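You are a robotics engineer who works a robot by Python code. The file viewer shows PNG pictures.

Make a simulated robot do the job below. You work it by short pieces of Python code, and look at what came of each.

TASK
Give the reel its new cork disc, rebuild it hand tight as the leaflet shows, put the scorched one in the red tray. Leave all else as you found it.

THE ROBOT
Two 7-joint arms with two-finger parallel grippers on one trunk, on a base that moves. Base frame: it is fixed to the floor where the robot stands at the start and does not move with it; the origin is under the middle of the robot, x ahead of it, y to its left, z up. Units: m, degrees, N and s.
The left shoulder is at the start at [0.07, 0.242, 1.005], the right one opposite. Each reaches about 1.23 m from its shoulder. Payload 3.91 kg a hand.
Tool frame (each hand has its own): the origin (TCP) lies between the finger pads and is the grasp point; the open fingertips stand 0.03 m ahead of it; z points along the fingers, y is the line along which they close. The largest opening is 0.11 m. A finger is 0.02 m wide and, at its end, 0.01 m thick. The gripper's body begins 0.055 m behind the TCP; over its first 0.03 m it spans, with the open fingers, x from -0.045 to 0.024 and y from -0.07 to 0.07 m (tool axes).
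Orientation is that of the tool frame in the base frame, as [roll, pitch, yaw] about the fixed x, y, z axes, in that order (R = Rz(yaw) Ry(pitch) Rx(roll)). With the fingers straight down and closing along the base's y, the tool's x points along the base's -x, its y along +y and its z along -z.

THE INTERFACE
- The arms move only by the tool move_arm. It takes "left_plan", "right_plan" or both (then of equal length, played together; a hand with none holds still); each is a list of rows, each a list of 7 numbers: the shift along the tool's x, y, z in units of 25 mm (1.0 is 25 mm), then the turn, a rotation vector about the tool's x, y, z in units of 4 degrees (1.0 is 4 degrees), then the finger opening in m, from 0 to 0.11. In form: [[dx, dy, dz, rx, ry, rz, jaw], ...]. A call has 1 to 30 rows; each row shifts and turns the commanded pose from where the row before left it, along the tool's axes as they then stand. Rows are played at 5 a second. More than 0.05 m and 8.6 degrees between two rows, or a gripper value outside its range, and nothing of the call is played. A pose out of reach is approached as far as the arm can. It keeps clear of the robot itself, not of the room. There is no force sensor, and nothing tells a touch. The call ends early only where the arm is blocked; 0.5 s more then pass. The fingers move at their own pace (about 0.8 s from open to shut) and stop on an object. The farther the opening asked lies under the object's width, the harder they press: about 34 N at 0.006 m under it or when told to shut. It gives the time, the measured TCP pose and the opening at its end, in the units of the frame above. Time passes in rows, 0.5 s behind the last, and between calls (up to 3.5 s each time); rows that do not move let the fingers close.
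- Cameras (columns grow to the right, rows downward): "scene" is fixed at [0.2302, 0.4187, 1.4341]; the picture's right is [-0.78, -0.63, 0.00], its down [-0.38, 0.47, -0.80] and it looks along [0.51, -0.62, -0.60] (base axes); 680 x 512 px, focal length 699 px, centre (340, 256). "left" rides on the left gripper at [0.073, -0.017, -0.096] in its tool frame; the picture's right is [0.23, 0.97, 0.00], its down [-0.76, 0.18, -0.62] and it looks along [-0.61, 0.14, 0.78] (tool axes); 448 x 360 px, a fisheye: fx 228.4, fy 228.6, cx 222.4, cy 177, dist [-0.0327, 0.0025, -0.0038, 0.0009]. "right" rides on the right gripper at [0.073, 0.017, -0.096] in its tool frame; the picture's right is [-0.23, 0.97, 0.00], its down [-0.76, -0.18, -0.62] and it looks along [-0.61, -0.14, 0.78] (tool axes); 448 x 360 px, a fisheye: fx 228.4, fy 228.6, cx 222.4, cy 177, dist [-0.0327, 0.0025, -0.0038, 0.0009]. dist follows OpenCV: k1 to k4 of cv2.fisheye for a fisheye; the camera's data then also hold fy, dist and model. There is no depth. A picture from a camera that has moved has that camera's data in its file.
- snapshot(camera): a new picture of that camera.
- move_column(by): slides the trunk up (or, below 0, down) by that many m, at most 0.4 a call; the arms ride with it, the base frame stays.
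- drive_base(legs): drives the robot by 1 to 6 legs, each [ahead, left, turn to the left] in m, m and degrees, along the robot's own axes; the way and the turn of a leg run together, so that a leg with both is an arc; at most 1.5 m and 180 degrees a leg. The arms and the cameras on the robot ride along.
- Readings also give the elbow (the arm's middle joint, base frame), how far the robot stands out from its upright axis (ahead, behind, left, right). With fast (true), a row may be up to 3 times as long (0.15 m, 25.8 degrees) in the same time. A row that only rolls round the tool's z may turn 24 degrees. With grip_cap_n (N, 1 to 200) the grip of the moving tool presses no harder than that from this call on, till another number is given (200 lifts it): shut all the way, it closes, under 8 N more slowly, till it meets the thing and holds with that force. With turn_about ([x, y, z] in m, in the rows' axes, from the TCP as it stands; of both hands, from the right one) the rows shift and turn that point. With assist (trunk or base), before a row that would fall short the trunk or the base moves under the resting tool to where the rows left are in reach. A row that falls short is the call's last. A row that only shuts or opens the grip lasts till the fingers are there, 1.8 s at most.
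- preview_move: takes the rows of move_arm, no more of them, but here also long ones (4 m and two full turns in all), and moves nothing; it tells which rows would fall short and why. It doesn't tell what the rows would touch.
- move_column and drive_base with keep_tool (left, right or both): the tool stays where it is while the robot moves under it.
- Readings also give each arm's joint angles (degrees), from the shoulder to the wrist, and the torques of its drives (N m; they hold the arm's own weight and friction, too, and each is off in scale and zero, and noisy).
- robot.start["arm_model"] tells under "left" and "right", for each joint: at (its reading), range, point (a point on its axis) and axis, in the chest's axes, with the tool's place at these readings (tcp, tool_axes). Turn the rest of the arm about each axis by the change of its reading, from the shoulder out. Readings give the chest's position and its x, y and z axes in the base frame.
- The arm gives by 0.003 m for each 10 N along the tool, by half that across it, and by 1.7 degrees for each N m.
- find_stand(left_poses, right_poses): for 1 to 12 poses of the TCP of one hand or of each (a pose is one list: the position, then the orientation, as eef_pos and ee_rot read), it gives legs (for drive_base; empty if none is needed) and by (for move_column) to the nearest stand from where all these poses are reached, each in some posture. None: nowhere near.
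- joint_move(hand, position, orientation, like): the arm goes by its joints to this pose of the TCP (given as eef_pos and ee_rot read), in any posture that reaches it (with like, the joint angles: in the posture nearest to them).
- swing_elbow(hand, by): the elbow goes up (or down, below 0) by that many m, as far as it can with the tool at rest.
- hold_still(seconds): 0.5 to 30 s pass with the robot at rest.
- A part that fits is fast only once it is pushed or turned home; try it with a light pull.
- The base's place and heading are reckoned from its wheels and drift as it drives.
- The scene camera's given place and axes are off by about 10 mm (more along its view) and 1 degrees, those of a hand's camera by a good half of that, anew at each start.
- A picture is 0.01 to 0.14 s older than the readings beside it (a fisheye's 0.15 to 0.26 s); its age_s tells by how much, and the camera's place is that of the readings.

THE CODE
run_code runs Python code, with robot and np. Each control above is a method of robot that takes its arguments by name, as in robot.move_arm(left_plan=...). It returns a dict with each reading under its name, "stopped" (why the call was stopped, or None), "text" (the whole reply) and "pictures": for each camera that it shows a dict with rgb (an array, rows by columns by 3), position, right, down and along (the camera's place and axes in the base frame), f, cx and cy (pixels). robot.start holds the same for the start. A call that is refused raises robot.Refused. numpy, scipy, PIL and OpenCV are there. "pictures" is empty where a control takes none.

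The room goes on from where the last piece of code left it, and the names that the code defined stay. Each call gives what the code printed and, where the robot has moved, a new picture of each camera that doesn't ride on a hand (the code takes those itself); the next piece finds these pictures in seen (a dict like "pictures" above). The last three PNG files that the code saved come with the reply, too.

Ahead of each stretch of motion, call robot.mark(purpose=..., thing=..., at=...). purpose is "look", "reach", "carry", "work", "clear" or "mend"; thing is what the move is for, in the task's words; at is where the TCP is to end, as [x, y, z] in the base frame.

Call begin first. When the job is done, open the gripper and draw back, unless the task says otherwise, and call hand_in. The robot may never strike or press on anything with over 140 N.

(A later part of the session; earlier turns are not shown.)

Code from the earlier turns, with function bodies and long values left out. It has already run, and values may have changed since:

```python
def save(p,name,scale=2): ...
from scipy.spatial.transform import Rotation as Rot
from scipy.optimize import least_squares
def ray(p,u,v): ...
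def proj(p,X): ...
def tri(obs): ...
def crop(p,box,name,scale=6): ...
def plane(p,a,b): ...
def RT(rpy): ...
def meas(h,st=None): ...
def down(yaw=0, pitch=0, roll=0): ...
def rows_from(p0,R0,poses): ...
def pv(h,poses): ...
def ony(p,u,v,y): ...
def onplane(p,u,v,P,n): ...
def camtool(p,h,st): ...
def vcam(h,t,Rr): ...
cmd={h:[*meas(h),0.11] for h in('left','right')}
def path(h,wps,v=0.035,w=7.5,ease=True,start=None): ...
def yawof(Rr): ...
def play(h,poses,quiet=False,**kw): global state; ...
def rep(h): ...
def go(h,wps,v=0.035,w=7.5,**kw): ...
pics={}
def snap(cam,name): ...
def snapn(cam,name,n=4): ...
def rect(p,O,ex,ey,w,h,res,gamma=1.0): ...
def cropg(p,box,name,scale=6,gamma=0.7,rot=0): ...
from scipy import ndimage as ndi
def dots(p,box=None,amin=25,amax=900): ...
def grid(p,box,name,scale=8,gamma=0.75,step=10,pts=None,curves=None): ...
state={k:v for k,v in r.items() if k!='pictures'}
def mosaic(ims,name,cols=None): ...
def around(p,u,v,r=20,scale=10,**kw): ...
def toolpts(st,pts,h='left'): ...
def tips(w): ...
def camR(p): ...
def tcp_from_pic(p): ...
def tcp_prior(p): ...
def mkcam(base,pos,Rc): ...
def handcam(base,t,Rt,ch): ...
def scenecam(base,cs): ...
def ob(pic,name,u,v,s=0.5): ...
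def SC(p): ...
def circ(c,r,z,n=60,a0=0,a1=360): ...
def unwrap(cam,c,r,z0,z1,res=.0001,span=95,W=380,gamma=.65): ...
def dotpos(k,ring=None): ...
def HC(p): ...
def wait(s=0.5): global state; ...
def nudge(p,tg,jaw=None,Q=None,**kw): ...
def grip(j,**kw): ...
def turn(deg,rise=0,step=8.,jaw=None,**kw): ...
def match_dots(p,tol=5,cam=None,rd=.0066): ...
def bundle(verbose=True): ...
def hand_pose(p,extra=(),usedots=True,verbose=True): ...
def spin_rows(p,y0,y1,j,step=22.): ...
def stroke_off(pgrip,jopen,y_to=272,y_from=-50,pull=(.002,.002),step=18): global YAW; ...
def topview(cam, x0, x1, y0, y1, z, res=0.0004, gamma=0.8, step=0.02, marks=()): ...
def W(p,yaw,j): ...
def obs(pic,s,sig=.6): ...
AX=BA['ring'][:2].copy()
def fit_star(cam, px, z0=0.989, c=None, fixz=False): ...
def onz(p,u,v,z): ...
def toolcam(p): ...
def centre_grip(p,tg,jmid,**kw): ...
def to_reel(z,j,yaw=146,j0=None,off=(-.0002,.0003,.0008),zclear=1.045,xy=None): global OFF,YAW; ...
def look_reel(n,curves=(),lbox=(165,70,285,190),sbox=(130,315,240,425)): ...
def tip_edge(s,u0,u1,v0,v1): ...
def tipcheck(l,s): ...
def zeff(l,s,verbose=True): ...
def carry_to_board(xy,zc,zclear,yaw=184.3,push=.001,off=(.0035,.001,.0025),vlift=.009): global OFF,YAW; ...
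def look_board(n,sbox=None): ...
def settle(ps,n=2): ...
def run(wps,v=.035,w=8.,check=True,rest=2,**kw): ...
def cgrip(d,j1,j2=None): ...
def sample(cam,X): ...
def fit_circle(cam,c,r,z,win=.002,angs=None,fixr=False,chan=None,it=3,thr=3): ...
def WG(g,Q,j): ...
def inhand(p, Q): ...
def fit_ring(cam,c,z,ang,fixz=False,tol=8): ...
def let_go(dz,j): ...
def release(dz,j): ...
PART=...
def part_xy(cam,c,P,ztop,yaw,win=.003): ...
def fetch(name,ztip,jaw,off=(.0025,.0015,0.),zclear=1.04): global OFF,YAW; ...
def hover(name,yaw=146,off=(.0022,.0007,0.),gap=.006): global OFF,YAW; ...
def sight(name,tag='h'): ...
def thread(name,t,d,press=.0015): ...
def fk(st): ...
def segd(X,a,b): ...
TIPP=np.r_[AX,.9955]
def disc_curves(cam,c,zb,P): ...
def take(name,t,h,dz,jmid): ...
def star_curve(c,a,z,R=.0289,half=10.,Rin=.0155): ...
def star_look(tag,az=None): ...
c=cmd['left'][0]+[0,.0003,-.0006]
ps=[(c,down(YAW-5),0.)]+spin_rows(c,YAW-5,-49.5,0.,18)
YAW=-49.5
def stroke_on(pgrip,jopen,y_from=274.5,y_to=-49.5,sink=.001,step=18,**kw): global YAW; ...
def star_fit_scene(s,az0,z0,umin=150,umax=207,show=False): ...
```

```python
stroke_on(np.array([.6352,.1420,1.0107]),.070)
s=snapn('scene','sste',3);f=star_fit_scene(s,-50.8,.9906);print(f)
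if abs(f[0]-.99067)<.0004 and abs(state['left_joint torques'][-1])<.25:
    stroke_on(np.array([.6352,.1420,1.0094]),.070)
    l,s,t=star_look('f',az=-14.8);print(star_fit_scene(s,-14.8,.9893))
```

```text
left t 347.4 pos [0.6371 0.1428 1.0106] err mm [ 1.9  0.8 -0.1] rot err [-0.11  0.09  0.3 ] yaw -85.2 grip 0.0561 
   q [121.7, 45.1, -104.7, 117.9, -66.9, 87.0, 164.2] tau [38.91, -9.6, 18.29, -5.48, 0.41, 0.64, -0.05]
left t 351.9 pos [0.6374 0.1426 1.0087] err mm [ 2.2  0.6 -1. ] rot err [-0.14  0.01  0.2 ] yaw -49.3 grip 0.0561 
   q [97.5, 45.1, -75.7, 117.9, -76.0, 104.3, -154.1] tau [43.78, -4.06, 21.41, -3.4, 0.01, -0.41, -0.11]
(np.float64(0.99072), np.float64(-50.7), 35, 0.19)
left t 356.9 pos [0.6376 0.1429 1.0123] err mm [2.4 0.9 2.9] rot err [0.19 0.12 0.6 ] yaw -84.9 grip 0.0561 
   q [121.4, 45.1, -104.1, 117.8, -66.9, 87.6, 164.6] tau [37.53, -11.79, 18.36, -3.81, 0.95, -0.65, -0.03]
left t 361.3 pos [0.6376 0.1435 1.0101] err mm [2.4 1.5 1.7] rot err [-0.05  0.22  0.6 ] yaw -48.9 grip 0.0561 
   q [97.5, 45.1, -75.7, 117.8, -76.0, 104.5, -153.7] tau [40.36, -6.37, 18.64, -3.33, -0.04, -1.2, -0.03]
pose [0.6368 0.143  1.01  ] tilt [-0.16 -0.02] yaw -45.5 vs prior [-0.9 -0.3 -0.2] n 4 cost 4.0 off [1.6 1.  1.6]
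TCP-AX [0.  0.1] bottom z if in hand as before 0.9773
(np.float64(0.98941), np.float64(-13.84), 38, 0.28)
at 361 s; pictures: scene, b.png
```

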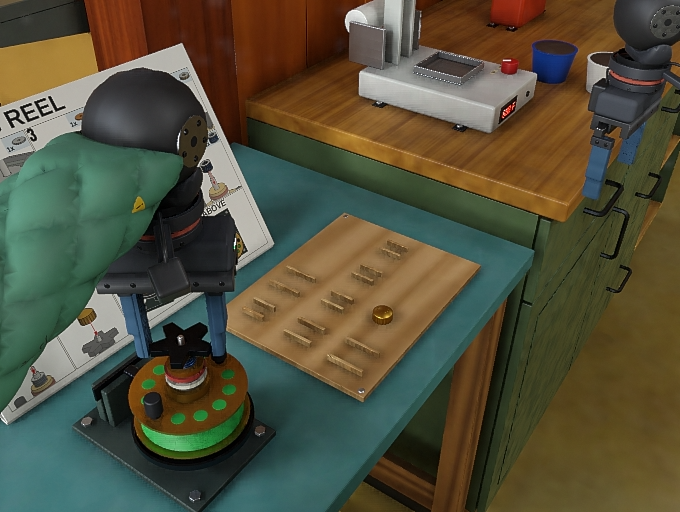

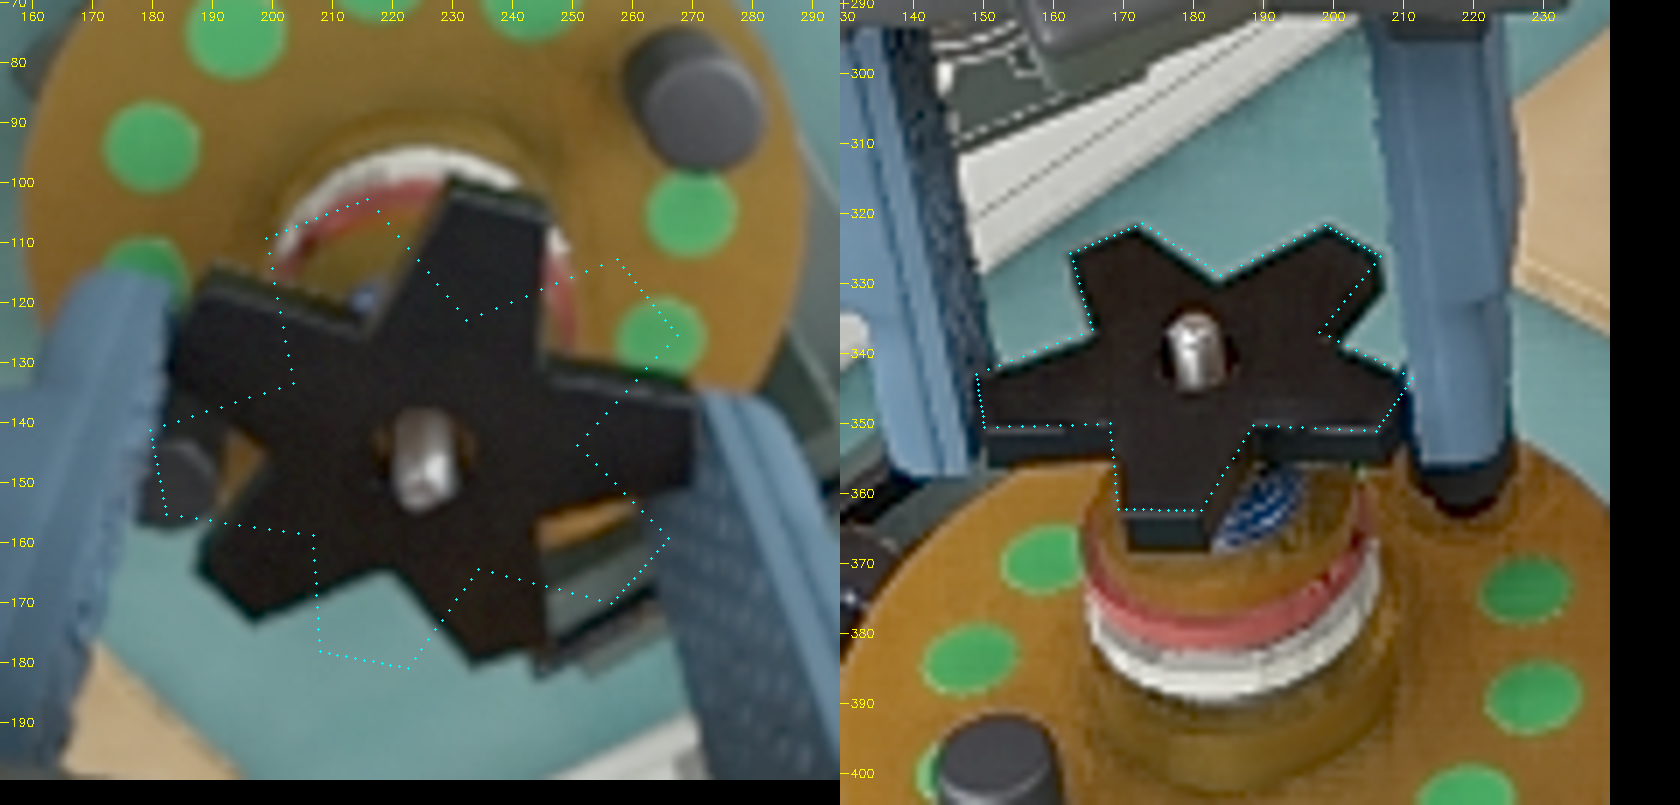

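```python
pg=np.array([.6350,.1417,1.0082])
ps=[(pg,down(YAW),.07)]+spin_rows(pg,YAW,274.5,.07,23);YAW=274.5
ps+=[(pg,down(YAW),0.)]
play('left',ps,grip_cap_n=20)
p2=pg-[0,0,.0004]
ps=[(p2,down(YAW-5),0.)]+spin_rows(p2,YAW-5,160,0.,14);YAW=160
play('left',ps)
s=snapn('scene','sstg',3);print(star_fit_scene(s,-13.8-114.5,.9889))
def nudge(deg,n=2):
    global YAW
    c=cmd['left'][0];ps=[(c,down(YAW-deg*(i+1)/n),0.) for i in range(n)];YAW-=deg
    play('left',ps,quiet=True)
    p,Rr=meas('left');lag=(yawof(Rr)-YAW+180)%360-180
    print('yaw',YAW,'lag',round(lag,2),'tau7',state['left_joint torques'][-1],'tau1',state['left_joint torques'][0],'grip',state['left_grip_width'],'z err',round((p[2]-c[2])*1e3,1))
    return lag,state['left_joint torques'][-1]
```

```text
left t 366.4 pos [0.6365 0.1419 1.0086] err mm [1.5 0.2 0.4] rot err [-0.11  0.09  0.3 ] yaw -85.2 grip 0.0562 
   q [121.0, 45.2, -104.0, 117.9, -67.2, 87.4, 164.4] tau [37.88, -9.01, 17.33, -4.38, 0.45, 0.48, -0.04]
left t 368.8 pos [0.6365 0.1434 1.0076] err mm [ 1.5  1.7 -0.2] rot err [ 0.28 -0.1   0.2 ] yaw 160.2 grip 0.0562 
   q [111.6, 46.0, -92.8, 118.0, -71.2, 94.3, 52.6] tau [39.87, -11.2, 20.46, -5.69, 0.01, -1.92, 0.04]
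(np.float64(0.98893), np.float64(-129.09), 36, 0.19)
at 369 s; pictures: scene
```

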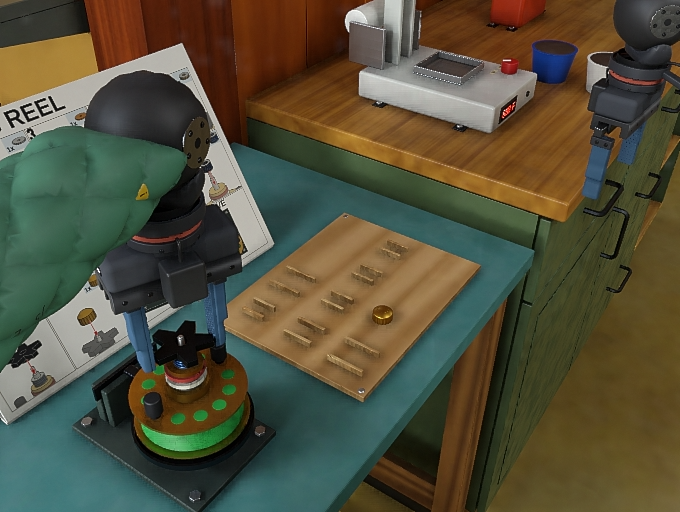

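```python
for d in (16,10,7,7):
    lag,tq=nudge(d)
    s=snapn('scene','ssth',2);f=star_fit_scene(s,-129.09-(160-YAW),.9888);print('   star',f,'star minus hand',round(f[1]+129.09+(160-YAW),2))
    if tq>.3 or f[1]+129.09+(160-YAW)>1.5: break
```

```text
yaw 144 lag 0.9 tau7 -0.2 tau1 39.77 grip 0.0562 z err -0.3
   star (np.float64(0.98883), np.float64(-144.85), 37, 0.2) star minus hand 0.24
yaw 134 lag 0.8 tau7 -0.21 tau1 40.42 grip 0.0562 z err -0.2
   star (np.float64(0.98881), np.float64(-154.13), 39, 0.3) star minus hand 0.96
yaw 127 lag 0.7 tau7 -0.23 tau1 40.05 grip 0.0562 z err -0.6
   star (np.float64(0.98879), np.float64(-159.96), 38, 0.26) star minus hand 2.13
at 371 s; pictures: scene
```

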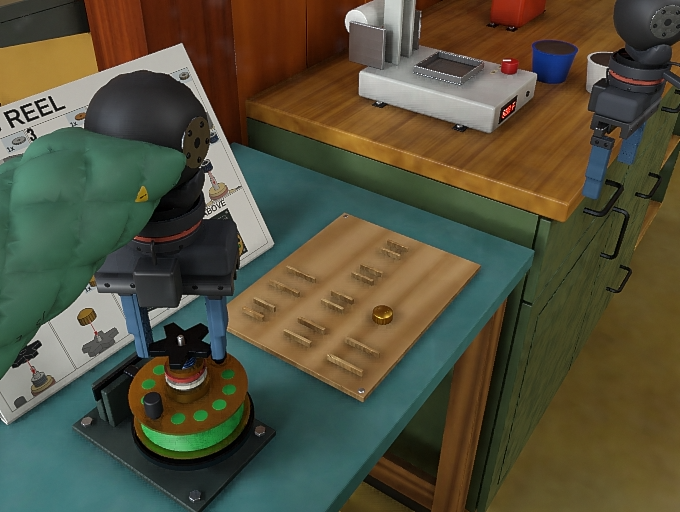

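```python
l0=snapn('left','lsth0',3)
lag,tq=nudge(8)
s=snapn('scene','ssti',3);f=star_fit_scene(s,-163,.9888);print('   star',f,'star minus hand',round(f[1]+129.09+(160-YAW),2))
l=snapn('left','lsth1',3);print(state['left_joint torques'],state['left_joint angles'])
mosaic([grid(p,(155,70,295,200),None,6,.55) for p in (l0,l)],'b.png')
```

```text
yaw 119 lag 0.6 tau7 -0.26 tau1 40.42 grip 0.0559 z err 1.0
   star (np.float64(0.98875), np.float64(-160.25), 35, 0.24) star minus hand 9.84
[40.42, -6.14, 19.51, -3.37, 0.56, 0.36, -0.26] [108.6, 46.0, -88.9, 118.0, -72.3, 96.5, 12.7]
at 372 s; pictures: scene, b.png
```

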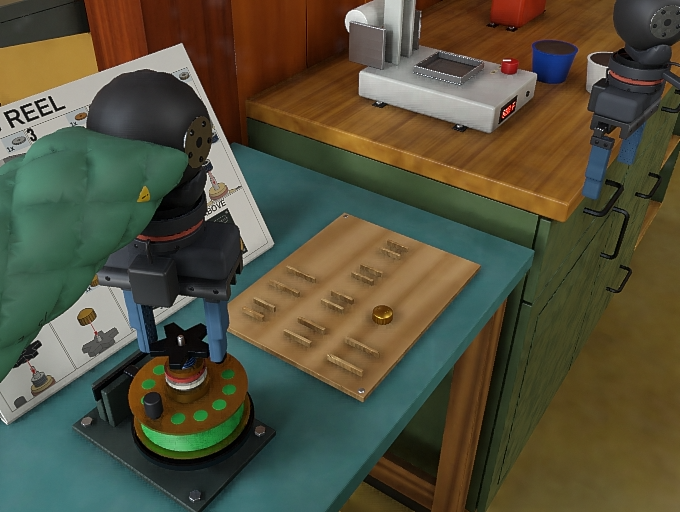

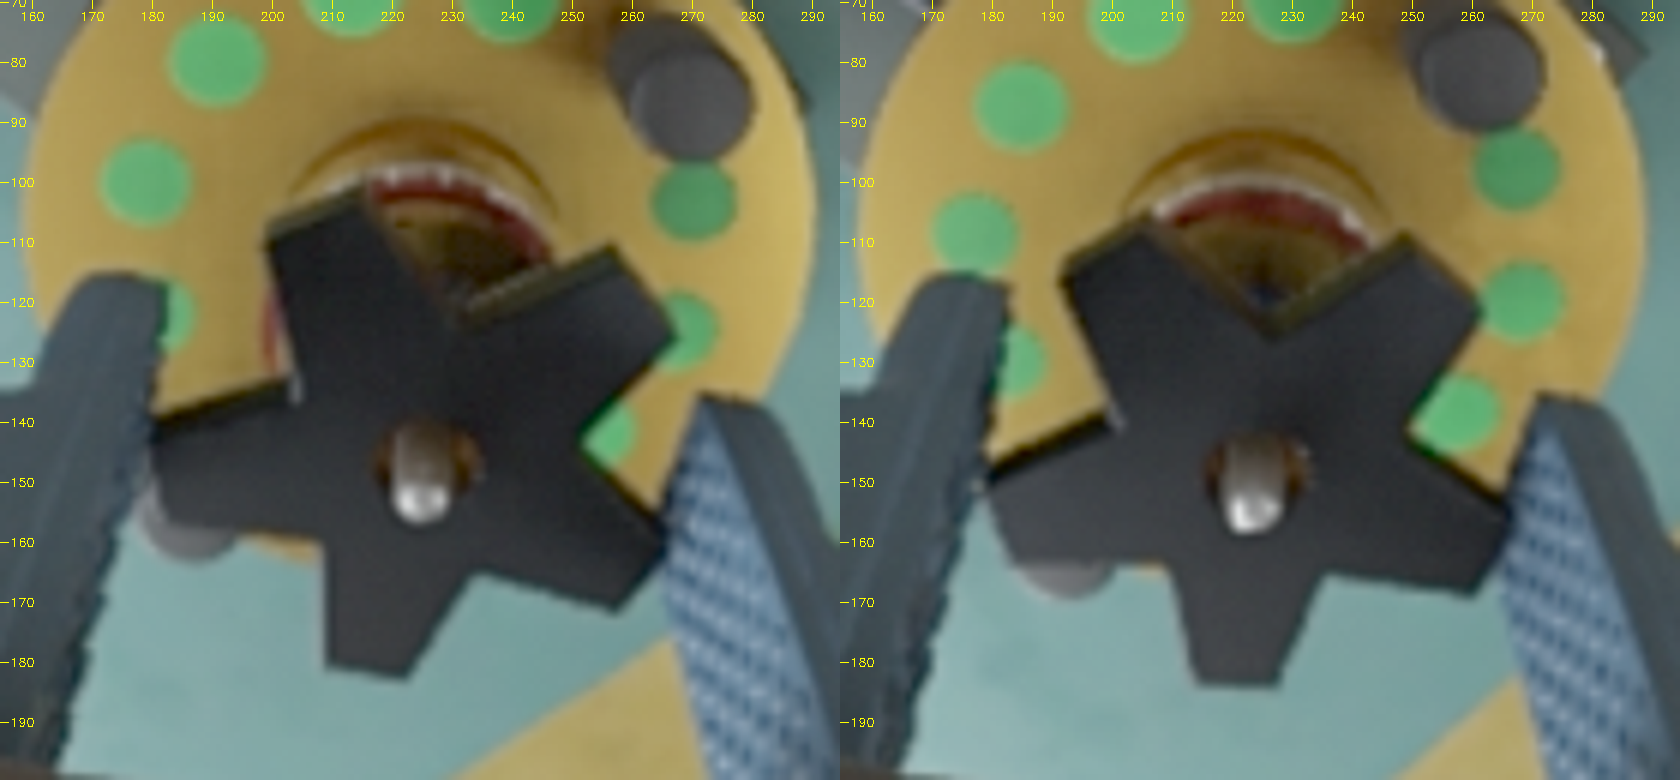

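```python
ims=[]
for n in ['l6','l9','l13','l14','l15','l16']:
    p=pics[n];st=p['st'];print(n,st['t'],st['left_eef_pos'],st['left_ee_rot'],st['left_grip_width'])
    ims.append(grid(p,(185,105,265,180),None,7,.7))
mosaic(ims,'a.png',3)
s=snapn('scene','sx',3)
l=pics['l16'];t,Rt=hand_pose(l,usedots=False)
f=fit_circle(HC(l),[.604,-.134],.0127,.8578,win=.003,angs=184.3+np.r_[-70:71:4]);print(f)
f2=fit_circle(HC(l),[.604,-.134],.0127,.8468,win=.003,angs=4.3+np.r_[-70:71:4]);print(f2)
mosaic([grid(l,(185,105,265,180),None,9,.7,curves=[proj(HC(l),circ(f[0],f[1],.8578)),proj(HC(l),circ(f[0],f[1],.8468))]),grid(s,(355,290,410,340),None,13,.7,curves=[proj(SC(s),circ(f[0],f[1],.8578)),proj(SC(s),circ(f[0],f[1],.8468))])],'b.png')
```

```text
l6 9.3 [0.6365, 0.1421, 1.0231] [-180.0, 0.1, 134.9] 0.0242
l9 18.1 [0.6374, 0.1426, 1.0231] [-179.8, 0.2, 87.0] 0.0238
l13 44.0 [0.6374, 0.1429, 1.026] [-179.7, 0.0, 92.1] 0.0242
l14 53.5 [0.6377, 0.142, 1.0301] [180.0, 0.0, 92.5] 0.0244
l15 57.1 [0.6053, -0.1346, 0.8803] [-180.0, -0.2, 4.3] 0.0244
l16 57.9 [0.6042, -0.1342, 0.8791] [-180.0, -0.2, 4.3] 0.0374
pose [ 0.6045 -0.1348  0.8777] tilt [0.28 0.07] yaw -175.6 vs prior [0. 0. 0.] n 0 cost 0.0 off [ -30.5 -276.5 -130.1]
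(array([ 0.60527753, -0.13426151]), np.float64(0.012724730920775489), 36, 0.09027673446742636)
(array([ 0.60480457, -0.13453193]), np.float64(0.01276896810363586), 36, 0.10593646402172213)
at 372 s; pictures: a.png, b.png
```

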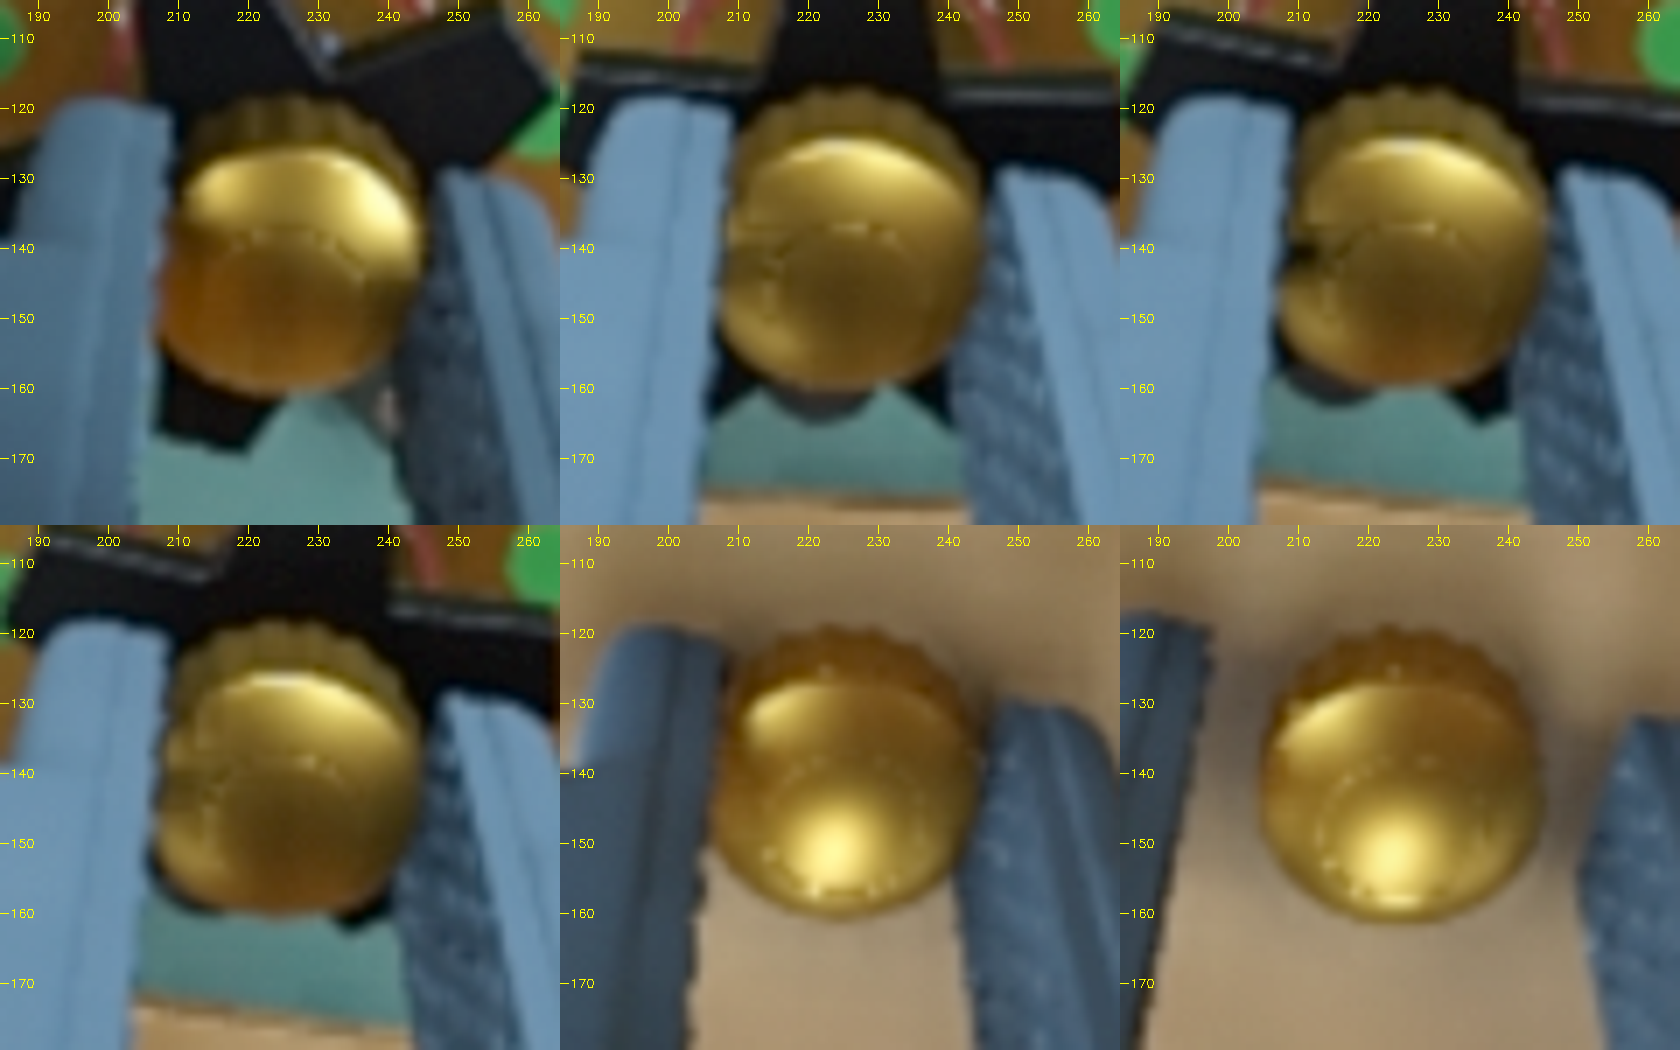

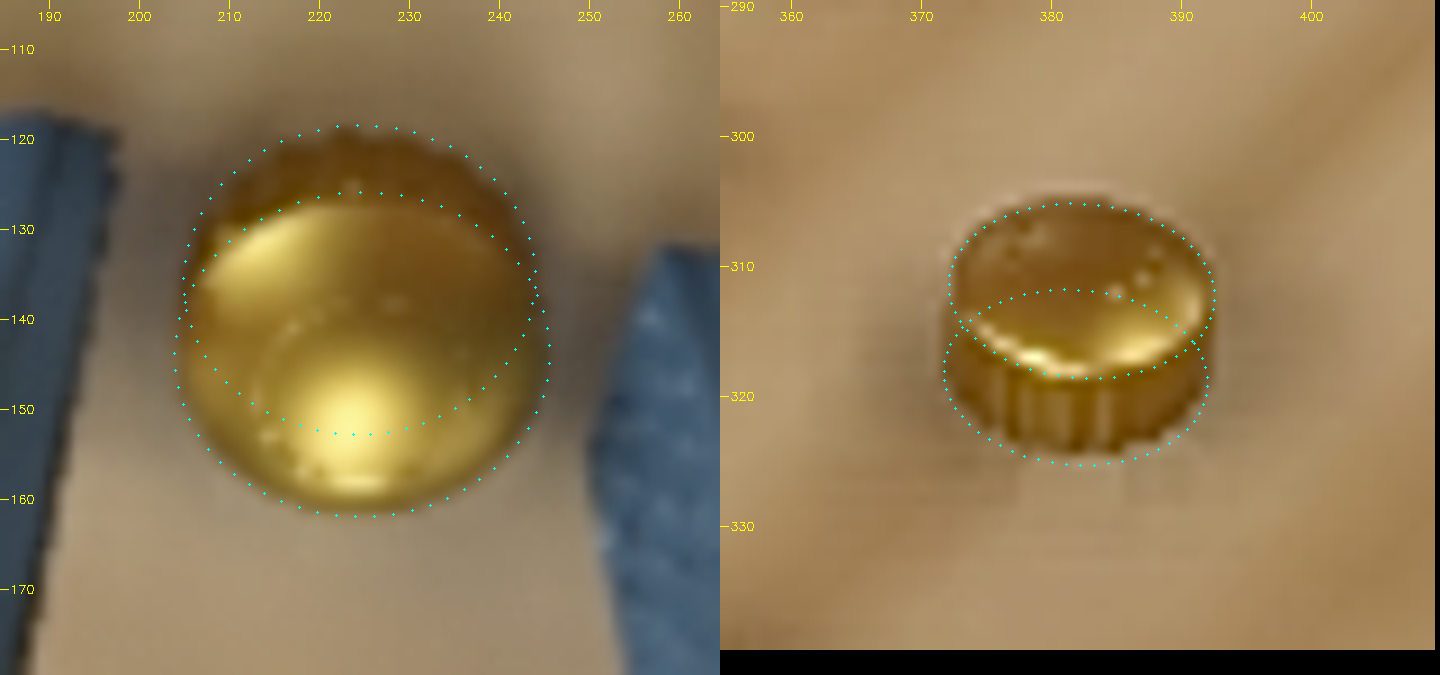

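```python
PART['cap nut']={'r':.0127,'h':.011,'sup':.8468,'seat':.993,'xy':np.array([.6052,-.1345])}
robot.mark(purpose='clear',thing='star wheel',at=[*AX,1.04])
play('left',[(cmd['left'][0],cmd['left'][1],.07)],quiet=True,grip_cap_n=200)
l,t,h,o=fetch('cap nut',.8503,.040,off=(.0024,.0006,.001))
def cap_xy(cam,c,zb,yaw):
    f=fit_circle(cam,c,.0127,zb+.011,win=.003,angs=yaw+np.r_[-48:49:3],fixr=True)
    f2=fit_circle(cam,c,.0127,zb,win=.003,angs=yaw+180+np.r_[-48:49:3],fixr=True)
    return f,f2
f,f2=cap_xy(HC(l),PART['cap nut']['xy'],.8468,YAW);print('cap-TCP',((f[0]-t[:2])*1e3).round(1),((f2[0]-t[:2])*1e3).round(1))
s=snapn('scene','sx',3);print(star_fit_scene(s,-160.25,.9888))
mosaic([grid(l,(175,100,275,185),None,8,.7,curves=[proj(HC(l),circ(f[0],f[1],.8578)),proj(HC(l),circ(f[0],f[1],.8468))]),grid(s,(335,260,430,345),None,8,.7)],'b.png')
print(segd(TIPP,*fk(state)[4:6]))
```

```text
left t 376.0 pos [ 0.6061 -0.1363  0.8805] err mm [ 3.3 -1.2  1.2] rot err [0.  0.  0.1] yaw -175.6 grip 0.0407 
   q [107.8, 16.5, -100.7, 111.1, -76.3, 78.9, 96.2] tau [45.93, 0.09, 19.34, -2.51, 0.37, -0.05, -0.01]
pose [ 0.6058 -0.1361  0.8804] tilt [0.06 0.05] yaw -175.5 vs prior [0. 0. 0.] n 0 cost 0.0 off [ 3.  -1.   1.1]
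hole-TCP [-5.8  1.5] r 0.005 rim-TCP [-5.6  1.4] tip z 0.8504
cap-TCP [1.1 2. ] [-0.7  0.2]
(np.float64(0.98876), np.float64(-160.15), 39, 0.21)
(np.float64(0.13554022983652292), np.float64(0.24747899498814468))
at 376 s; pictures: scene, b.png
```

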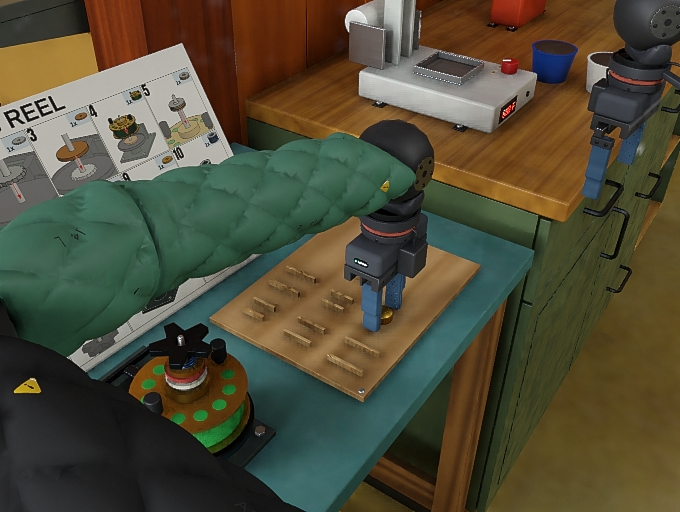

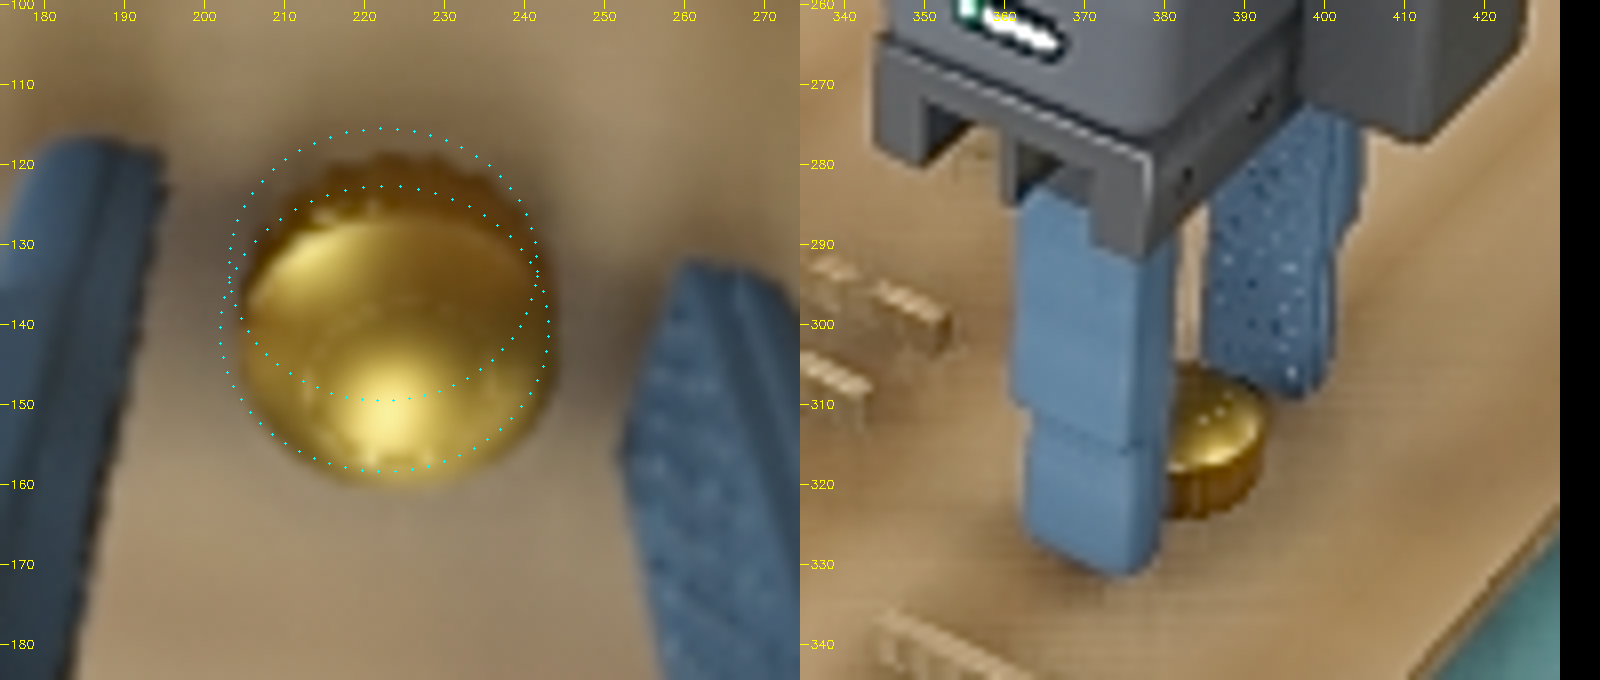

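```python
cgrip(np.array([-.0005,.0009,-.0002]),.032,.031)
l=snapn('left','lg_cap',3);t,Rt=hand_pose(l,usedots=False)
P=PART['cap nut'];P['dz']=t[2]-P['sup'];ic=inhand(l,down(0))
f2=fit_circle(ic,[0,0],.0127,-P['dz'],win=.002,angs=180+np.r_[-48:49:3],fixr=True);print(P['dz'],f2)
for n,zb in[('l6',.9889),('l9',.9898),('l13',.9925)]:
    p=pics[n];tt,RR=hand_pose(p,verbose=False)
    g=fit_circle(inhand(p,down(0)),[0,0],.0127,zb-tt[2],win=.002,angs=180+np.r_[-48:49:3],fixr=True)
    print(n,'dz',round(tt[2]-zb,4),'in hand by edge',(g[0]*1e3).round(1),'by pose',(Rot.from_euler('z',-yawof(RR),degrees=True).apply([*(AX-tt[:2]),0])[:2]*1e3).round(1))
mosaic([grid(p,(185,105,265,180),None,7,.7,curves=[proj(ic,circ(f2[0],.0127,-P['dz'])),proj(ic,circ(f2[0],.0127,.011-P['dz']))]) for p in(l,pics['l15'],pics['l13'])],'b.png')
```

```text
left t 377.3 pos [ 0.6058 -0.1343  0.8808] err mm [ 3.5 -0.1  1.7] rot err [0.09 0.11 0.1 ] yaw -175.6 grip 0.0244 
   q [107.8, 16.5, -100.6, 111.0, -76.1, 79.0, 96.1] tau [44.8, -0.47, 18.56, -2.7, 0.35, -0.06, -0.06]
pose [ 0.6056 -0.1348  0.8808] tilt [-0.05  0.14] yaw -175.5 vs prior [0. 0. 0.] n 0 cost 0.0 off [ 3.3 -0.6  1.7]
0.03400779815280064 (array([3.21452739e-04, 6.20533915e-05]), 0.0127, 32, 0.11460033119290933)
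l6 dz 0.0334 in hand by edge [0.2 0.2] by pose [0.4 0.3]
l9 dz 0.0334 in hand by edge [-0.2 -0. ] by pose [-0.2  0.2]
l13 dz 0.0333 in hand by edge [-0.6 -0.1] by pose [-0.6  0.2]
at 377 s; pictures: scene, b.png
```

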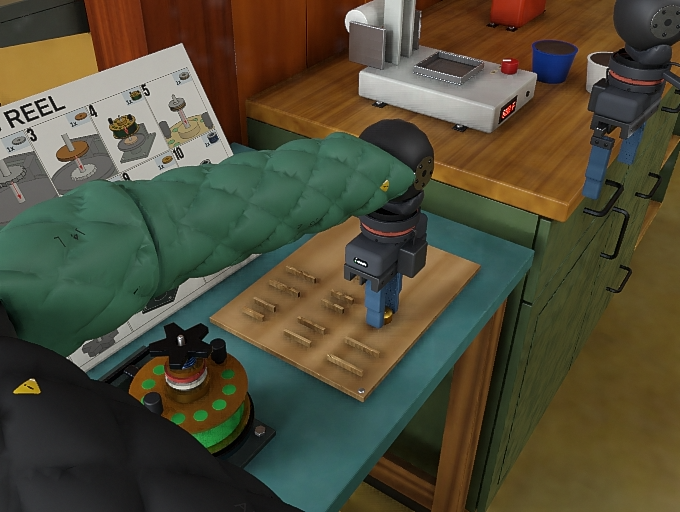

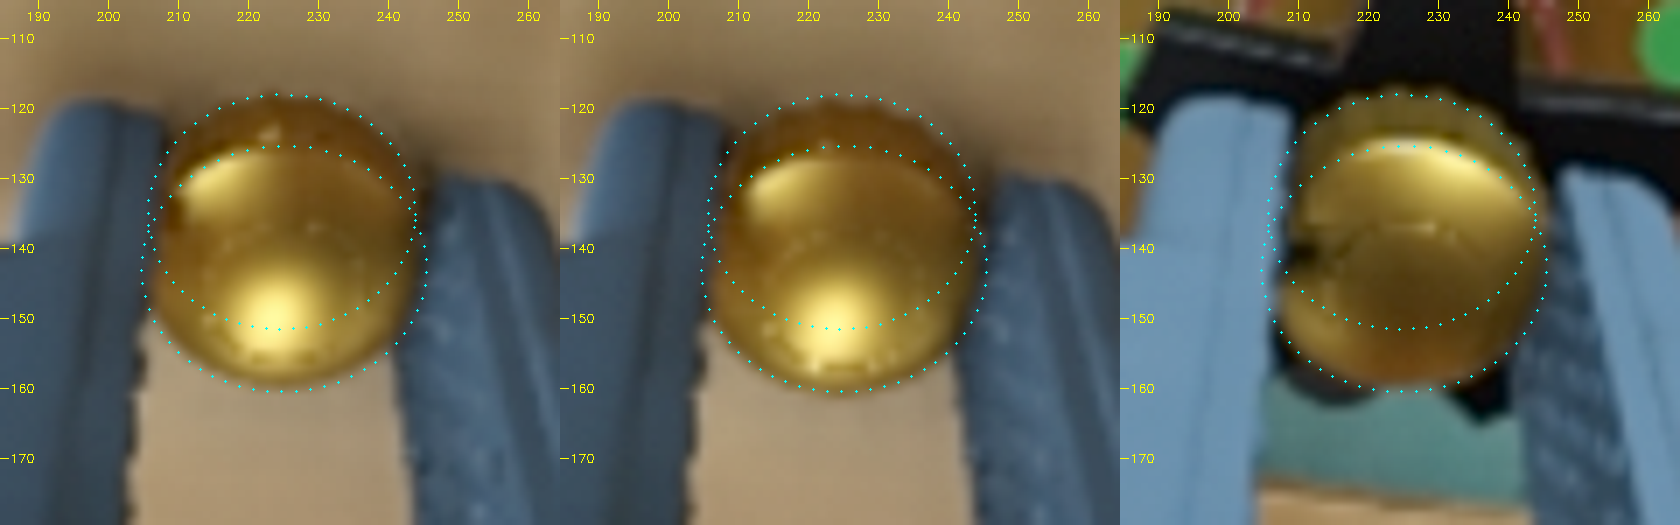

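```python
P=PART['cap nut'];P['dz']=.0338;P['ih']=np.array([.0002,.00015])
l,s,t,h,o=hover('cap nut',yaw=274.5,off=(.0018,.0005,.0002),gap=.003)
def cap_look(tag,zb=None):
    l=snapn('left','lcp'+tag,3);s=snapn('scene','scp'+tag,3);t,Rt=hand_pose(l);ic=inhand(l,down(0));P=PART['cap nut']
    g=fit_circle(ic,[0,0],.0127,-P['dz'],win=.002,angs=180+np.r_[-48:49:3],fixr=True)
    cxy=t[:2]+Rot.from_euler('z',YAW,degrees=True).apply([*P['ih'],0])[:2]+Rt.apply([0,0,P['dz']])[:2]
    z=t[2]-P['dz'] if zb is None else zb
    print('cap-AX',((cxy-AX)*1e3).round(1),'edge in hand',(g[0]*1e3).round(1),'bottom z',round(t[2]-P['dz'],4))
    mosaic([grid(l,(165,80,285,190),None,6,.65,curves=[proj(HC(l),circ(AX,.0127,z))]),grid(s,(140,290,230,380),None,8,.6,curves=[proj(SC(s),circ(AX,.0127,z)),proj(SC(s),circ(AX,.0127,z+.011))])],'b.png')
    return l,s,t,cxy
l,s,t,cxy=cap_look('a')
```

```text
left t 381.2 pos [0.6365 0.1432 1.0335] err mm [1.7 0.6 1.4] rot err [-0.   0.   0.1] yaw -85.4 grip 0.0244 
   q [126.1, 44.3, -107.7, 117.0, -64.0, 86.3, 162.5] tau [37.25, -11.39, 17.72, -5.97, 0.47, 0.0, -0.11]
pose [0.6363 0.1432 1.0327] tilt [-0.    0.06] yaw -85.2 vs prior [ 0.1 -0.1  0.4] n 6 cost 0.5 off [1.5 0.6 0.6]
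ring [0.6363 0.1431 0.9307 2.1778] 6 | hole-AX [ 0.2 -1.8] 0.0062 rim-AX [-2.5 -1.3] grip-AX [-0.3  0.1] scene-AX [-2.2 -0.4] bottom z 0.9989
pose [0.6363 0.1432 1.0327] tilt [-0.    0.06] yaw -85.2 vs prior [ 0.1 -0.1  0.4] n 6 cost 0.5 off [1.5 0.6 0.6]
cap-AX [-0.3  0.1] edge in hand [ 0.1 -0. ] bottom z 0.9989
at 381 s; pictures: scene, b.png
```

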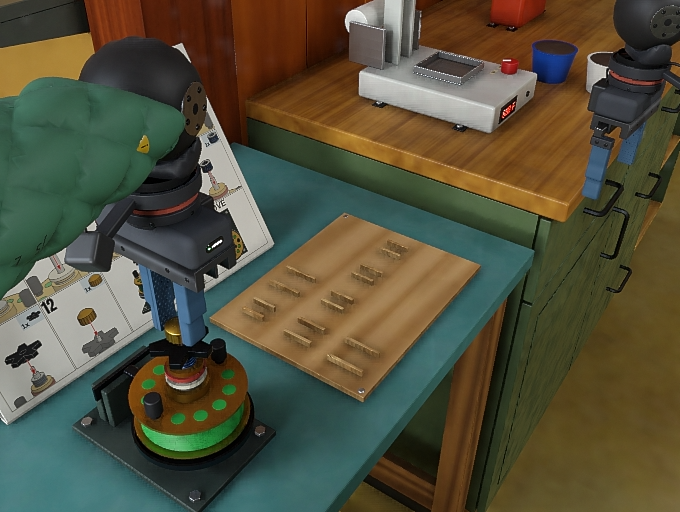

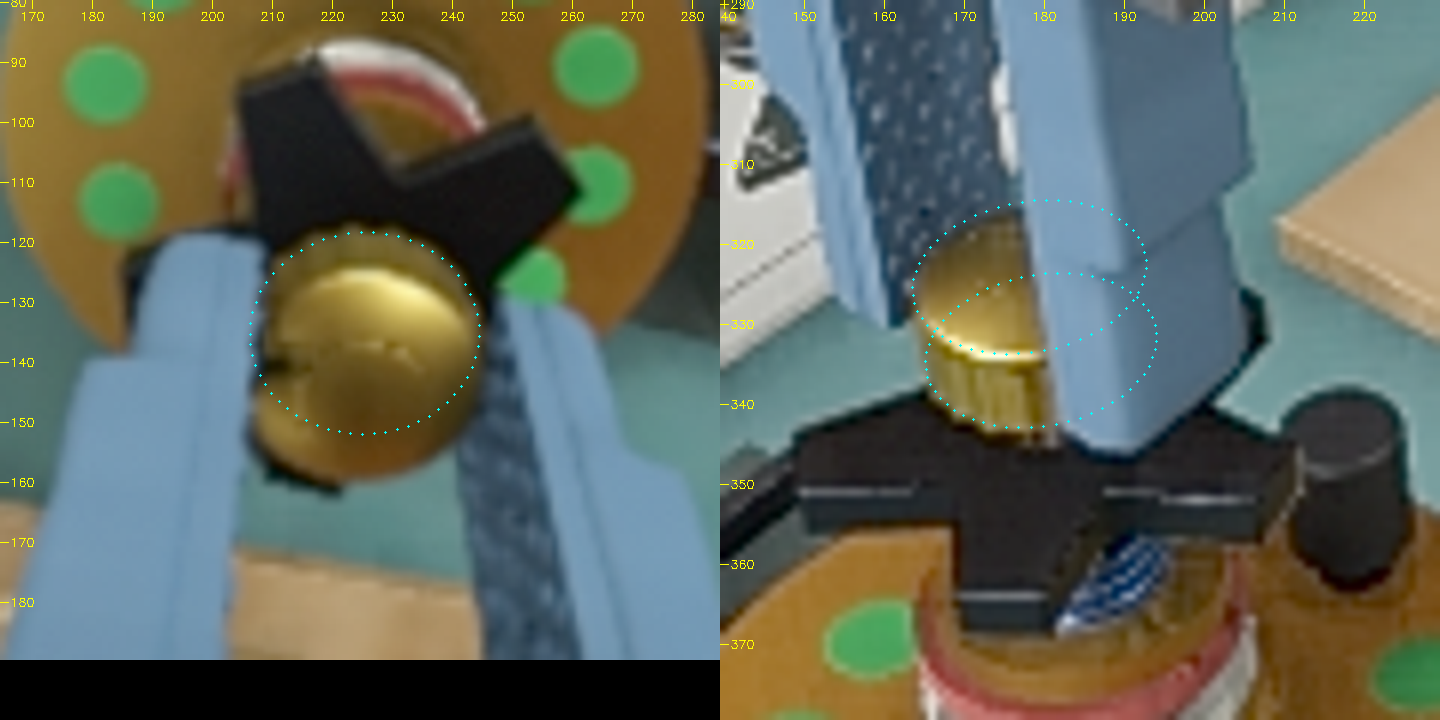

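```python
c=cmd['left'][0];Q=cmd['left'][1]
run([(np.r_[c[0]+.0003,c[1]-.0001,1.0242],Q,0.)],v=.0025,rest=1,check=False)
l,s,t,cxy=cap_look('b')
```

```text
left t 382.5 pos [0.6362 0.1429 1.0278] err mm [1.1 0.4 3.6] rot err [0.09 0.11 0.  ] yaw -85.5 grip 0.0244 
   q [125.7, 44.2, -107.8, 117.1, -64.4, 86.1, 162.6] tau [32.75, -12.75, 14.14, -4.82, 0.37, -0.33, -0.12]
pose [0.6369 0.1431 1.0276] tilt [-0.05  0.15] yaw -85.2 vs prior [ 0.8  0.2 -0. ] n 6 cost 0.7 off [1.8 0.6 3.4]
cap-AX [0.3 0.1] edge in hand [ 0.1 -0. ] bottom z 0.9938
at 383 s; pictures: scene, b.png
```

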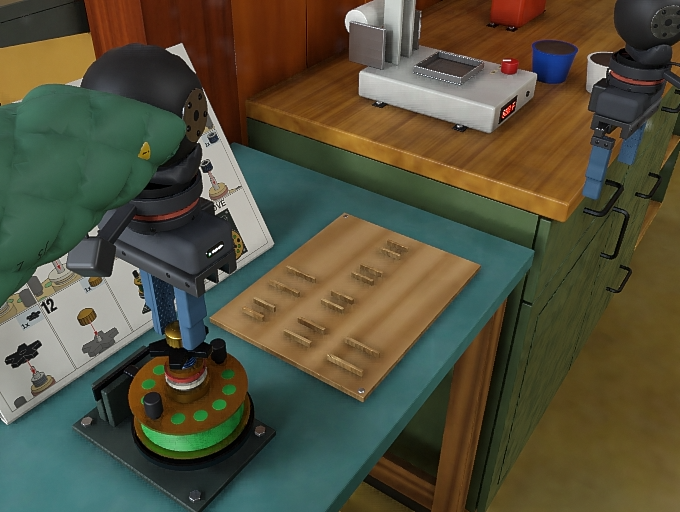

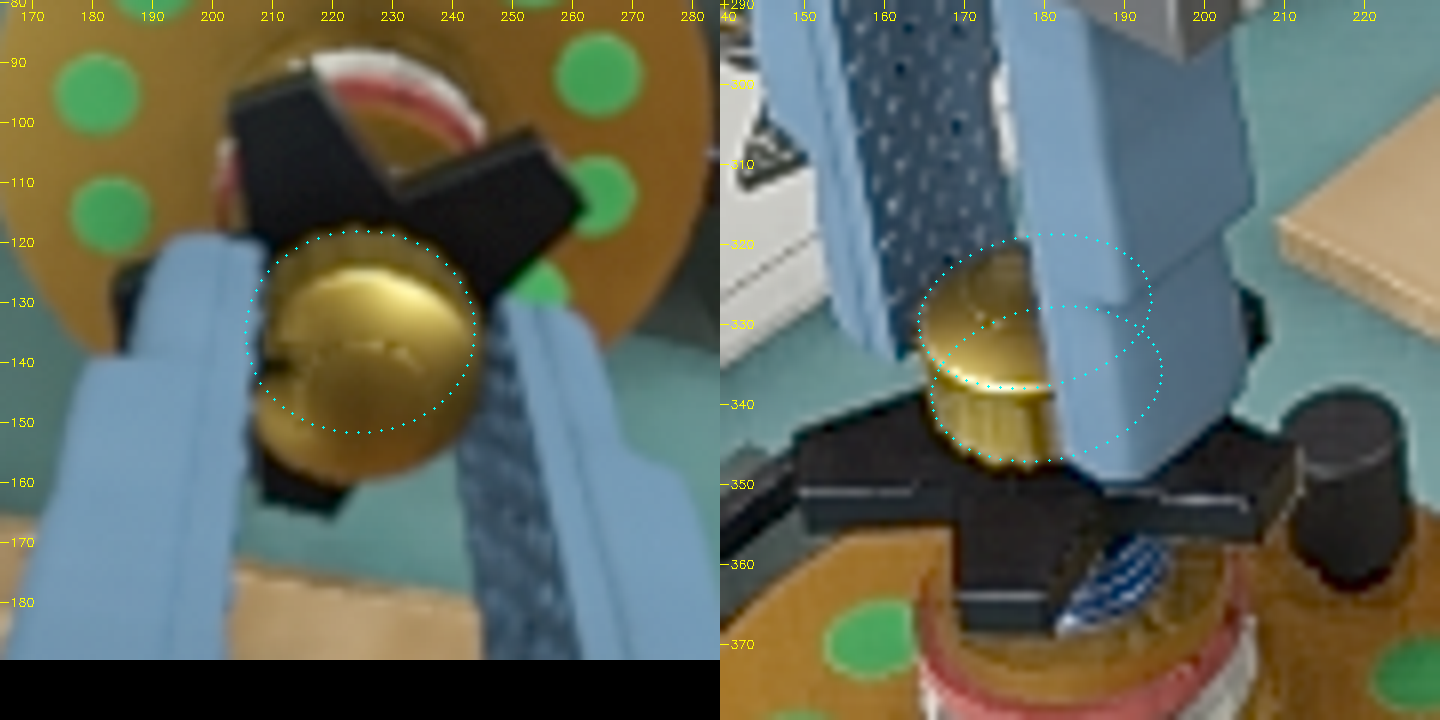

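```python
def cap_z(s,z0,a0=100,a1=150):
    cam=SC(s);g=(s['f32'] if 'f32' in s else s['rgb'].astype(float))[...,:2].mean(-1)
    out=[]
    for a in np.radians(np.arange(a0,a1+1,2.5)):
        zs=np.linspace(z0-.004,z0+.004,81);X=np.c_[np.full(81,AX[0]+.0125*np.cos(a)),np.full(81,AX[1]+.0125*np.sin(a)),zs];uv=proj(cam,X)
        v=ndi.map_coordinates(g,[uv[:,1],uv[:,0]],order=1);lo=np.median(v[:15]);hi=np.median(v[-20:])
        if hi-lo<25: continue
        j=np.argmax(v>(lo+hi)/2)
        if j: out.append(zs[j-1]+1e-4*((lo+hi)/2-v[j-1])/(v[j]-v[j-1]))
    return round(float(np.mean(np.sort(out)[2:-2])),5),len(out),round(float(np.std(out))*1e3,2)
for n,z in[('s1',.989),('s2',.989),('s3',.989),('s9',.99),('s11',.9907),('s12',.9916),('s13',.9925),('s14',.996),('scpb',.993)]:
    try: print(n,pics[n]['st']['t'],cap_z(pics[n],z))
    except Exception as e: print(n,e)
mosaic([grid(pics[n],(150,310,210,365),None,8,.6) for n in('s1','s13','scpb')],'b.png')
```

```text
s1 2.8 (0.98919, 19, 0.27)
s2 4.8 (0.98919, 19, 0.27)
s3 6.9 (0.9892, 20, 0.28)
s9 18.1 (0.98978, 20, 0.84)
s11 26.9 (0.99103, 21, 0.34)
s12 35.4 (0.9917, 21, 0.59)
s13 44.0 (0.99265, 21, 0.37)
s14 53.5 (0.99681, 21, 0.61)
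scpb 382.5 (0.9931, 21, 0.32)
at 383 s; pictures: b.png
```

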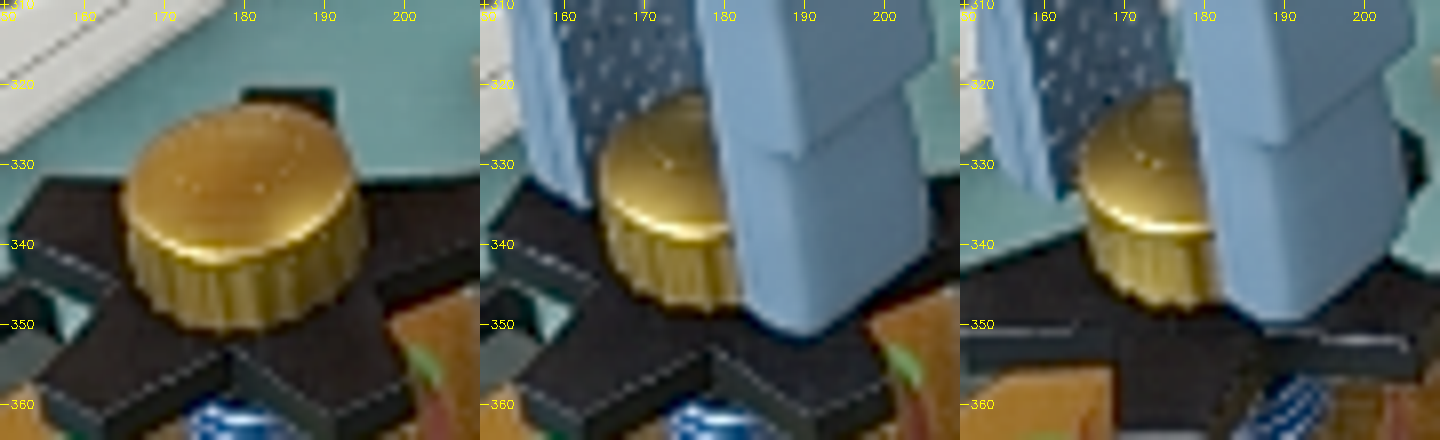

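```python
robot.mark(purpose='work',thing='cap nut',at=[*AX,1.023])
c=cmd['left'][0]+[0,-.0002,.0002]
ps=[(c,down(YAW-5),0.)]+spin_rows(c,YAW-5,-49.5,0.,18)
pv=robot.preview_move(left_plan=rows_from(cmd['left'][0],cmd['left'][1],ps))['text'];print(pv)
if 'every row' in pv:
    play('left',ps);YAW=-49.5
    l,s,t,cxy=cap_look('c');print(cap_z(s,.9922))
```

```text
every row is in reach
left t 387.0 pos [0.6361 0.142  1.0275] err mm [ 1.  -0.3  3.1] rot err [0.15 0.13 0.5 ] yaw -49.0 grip 0.0243 
   q [100.1, 45.0, -76.7, 117.0, -74.2, 104.5, -154.1] tau [38.01, -4.86, 15.93, -2.64, 0.18, -0.06, -0.08]
pose [0.6367 0.143  1.0267] tilt [-0.14  0.09] yaw -48.5 vs prior [-0.5  0.7 -0.2] n 4 cost 0.8 off [1.6 0.7 2.3]
cap-AX [0.1 0.1] edge in hand [0.1 0. ] bottom z 0.9929
(0.99226, 21, 0.31)
at 387 s; pictures: scene, b.png
```

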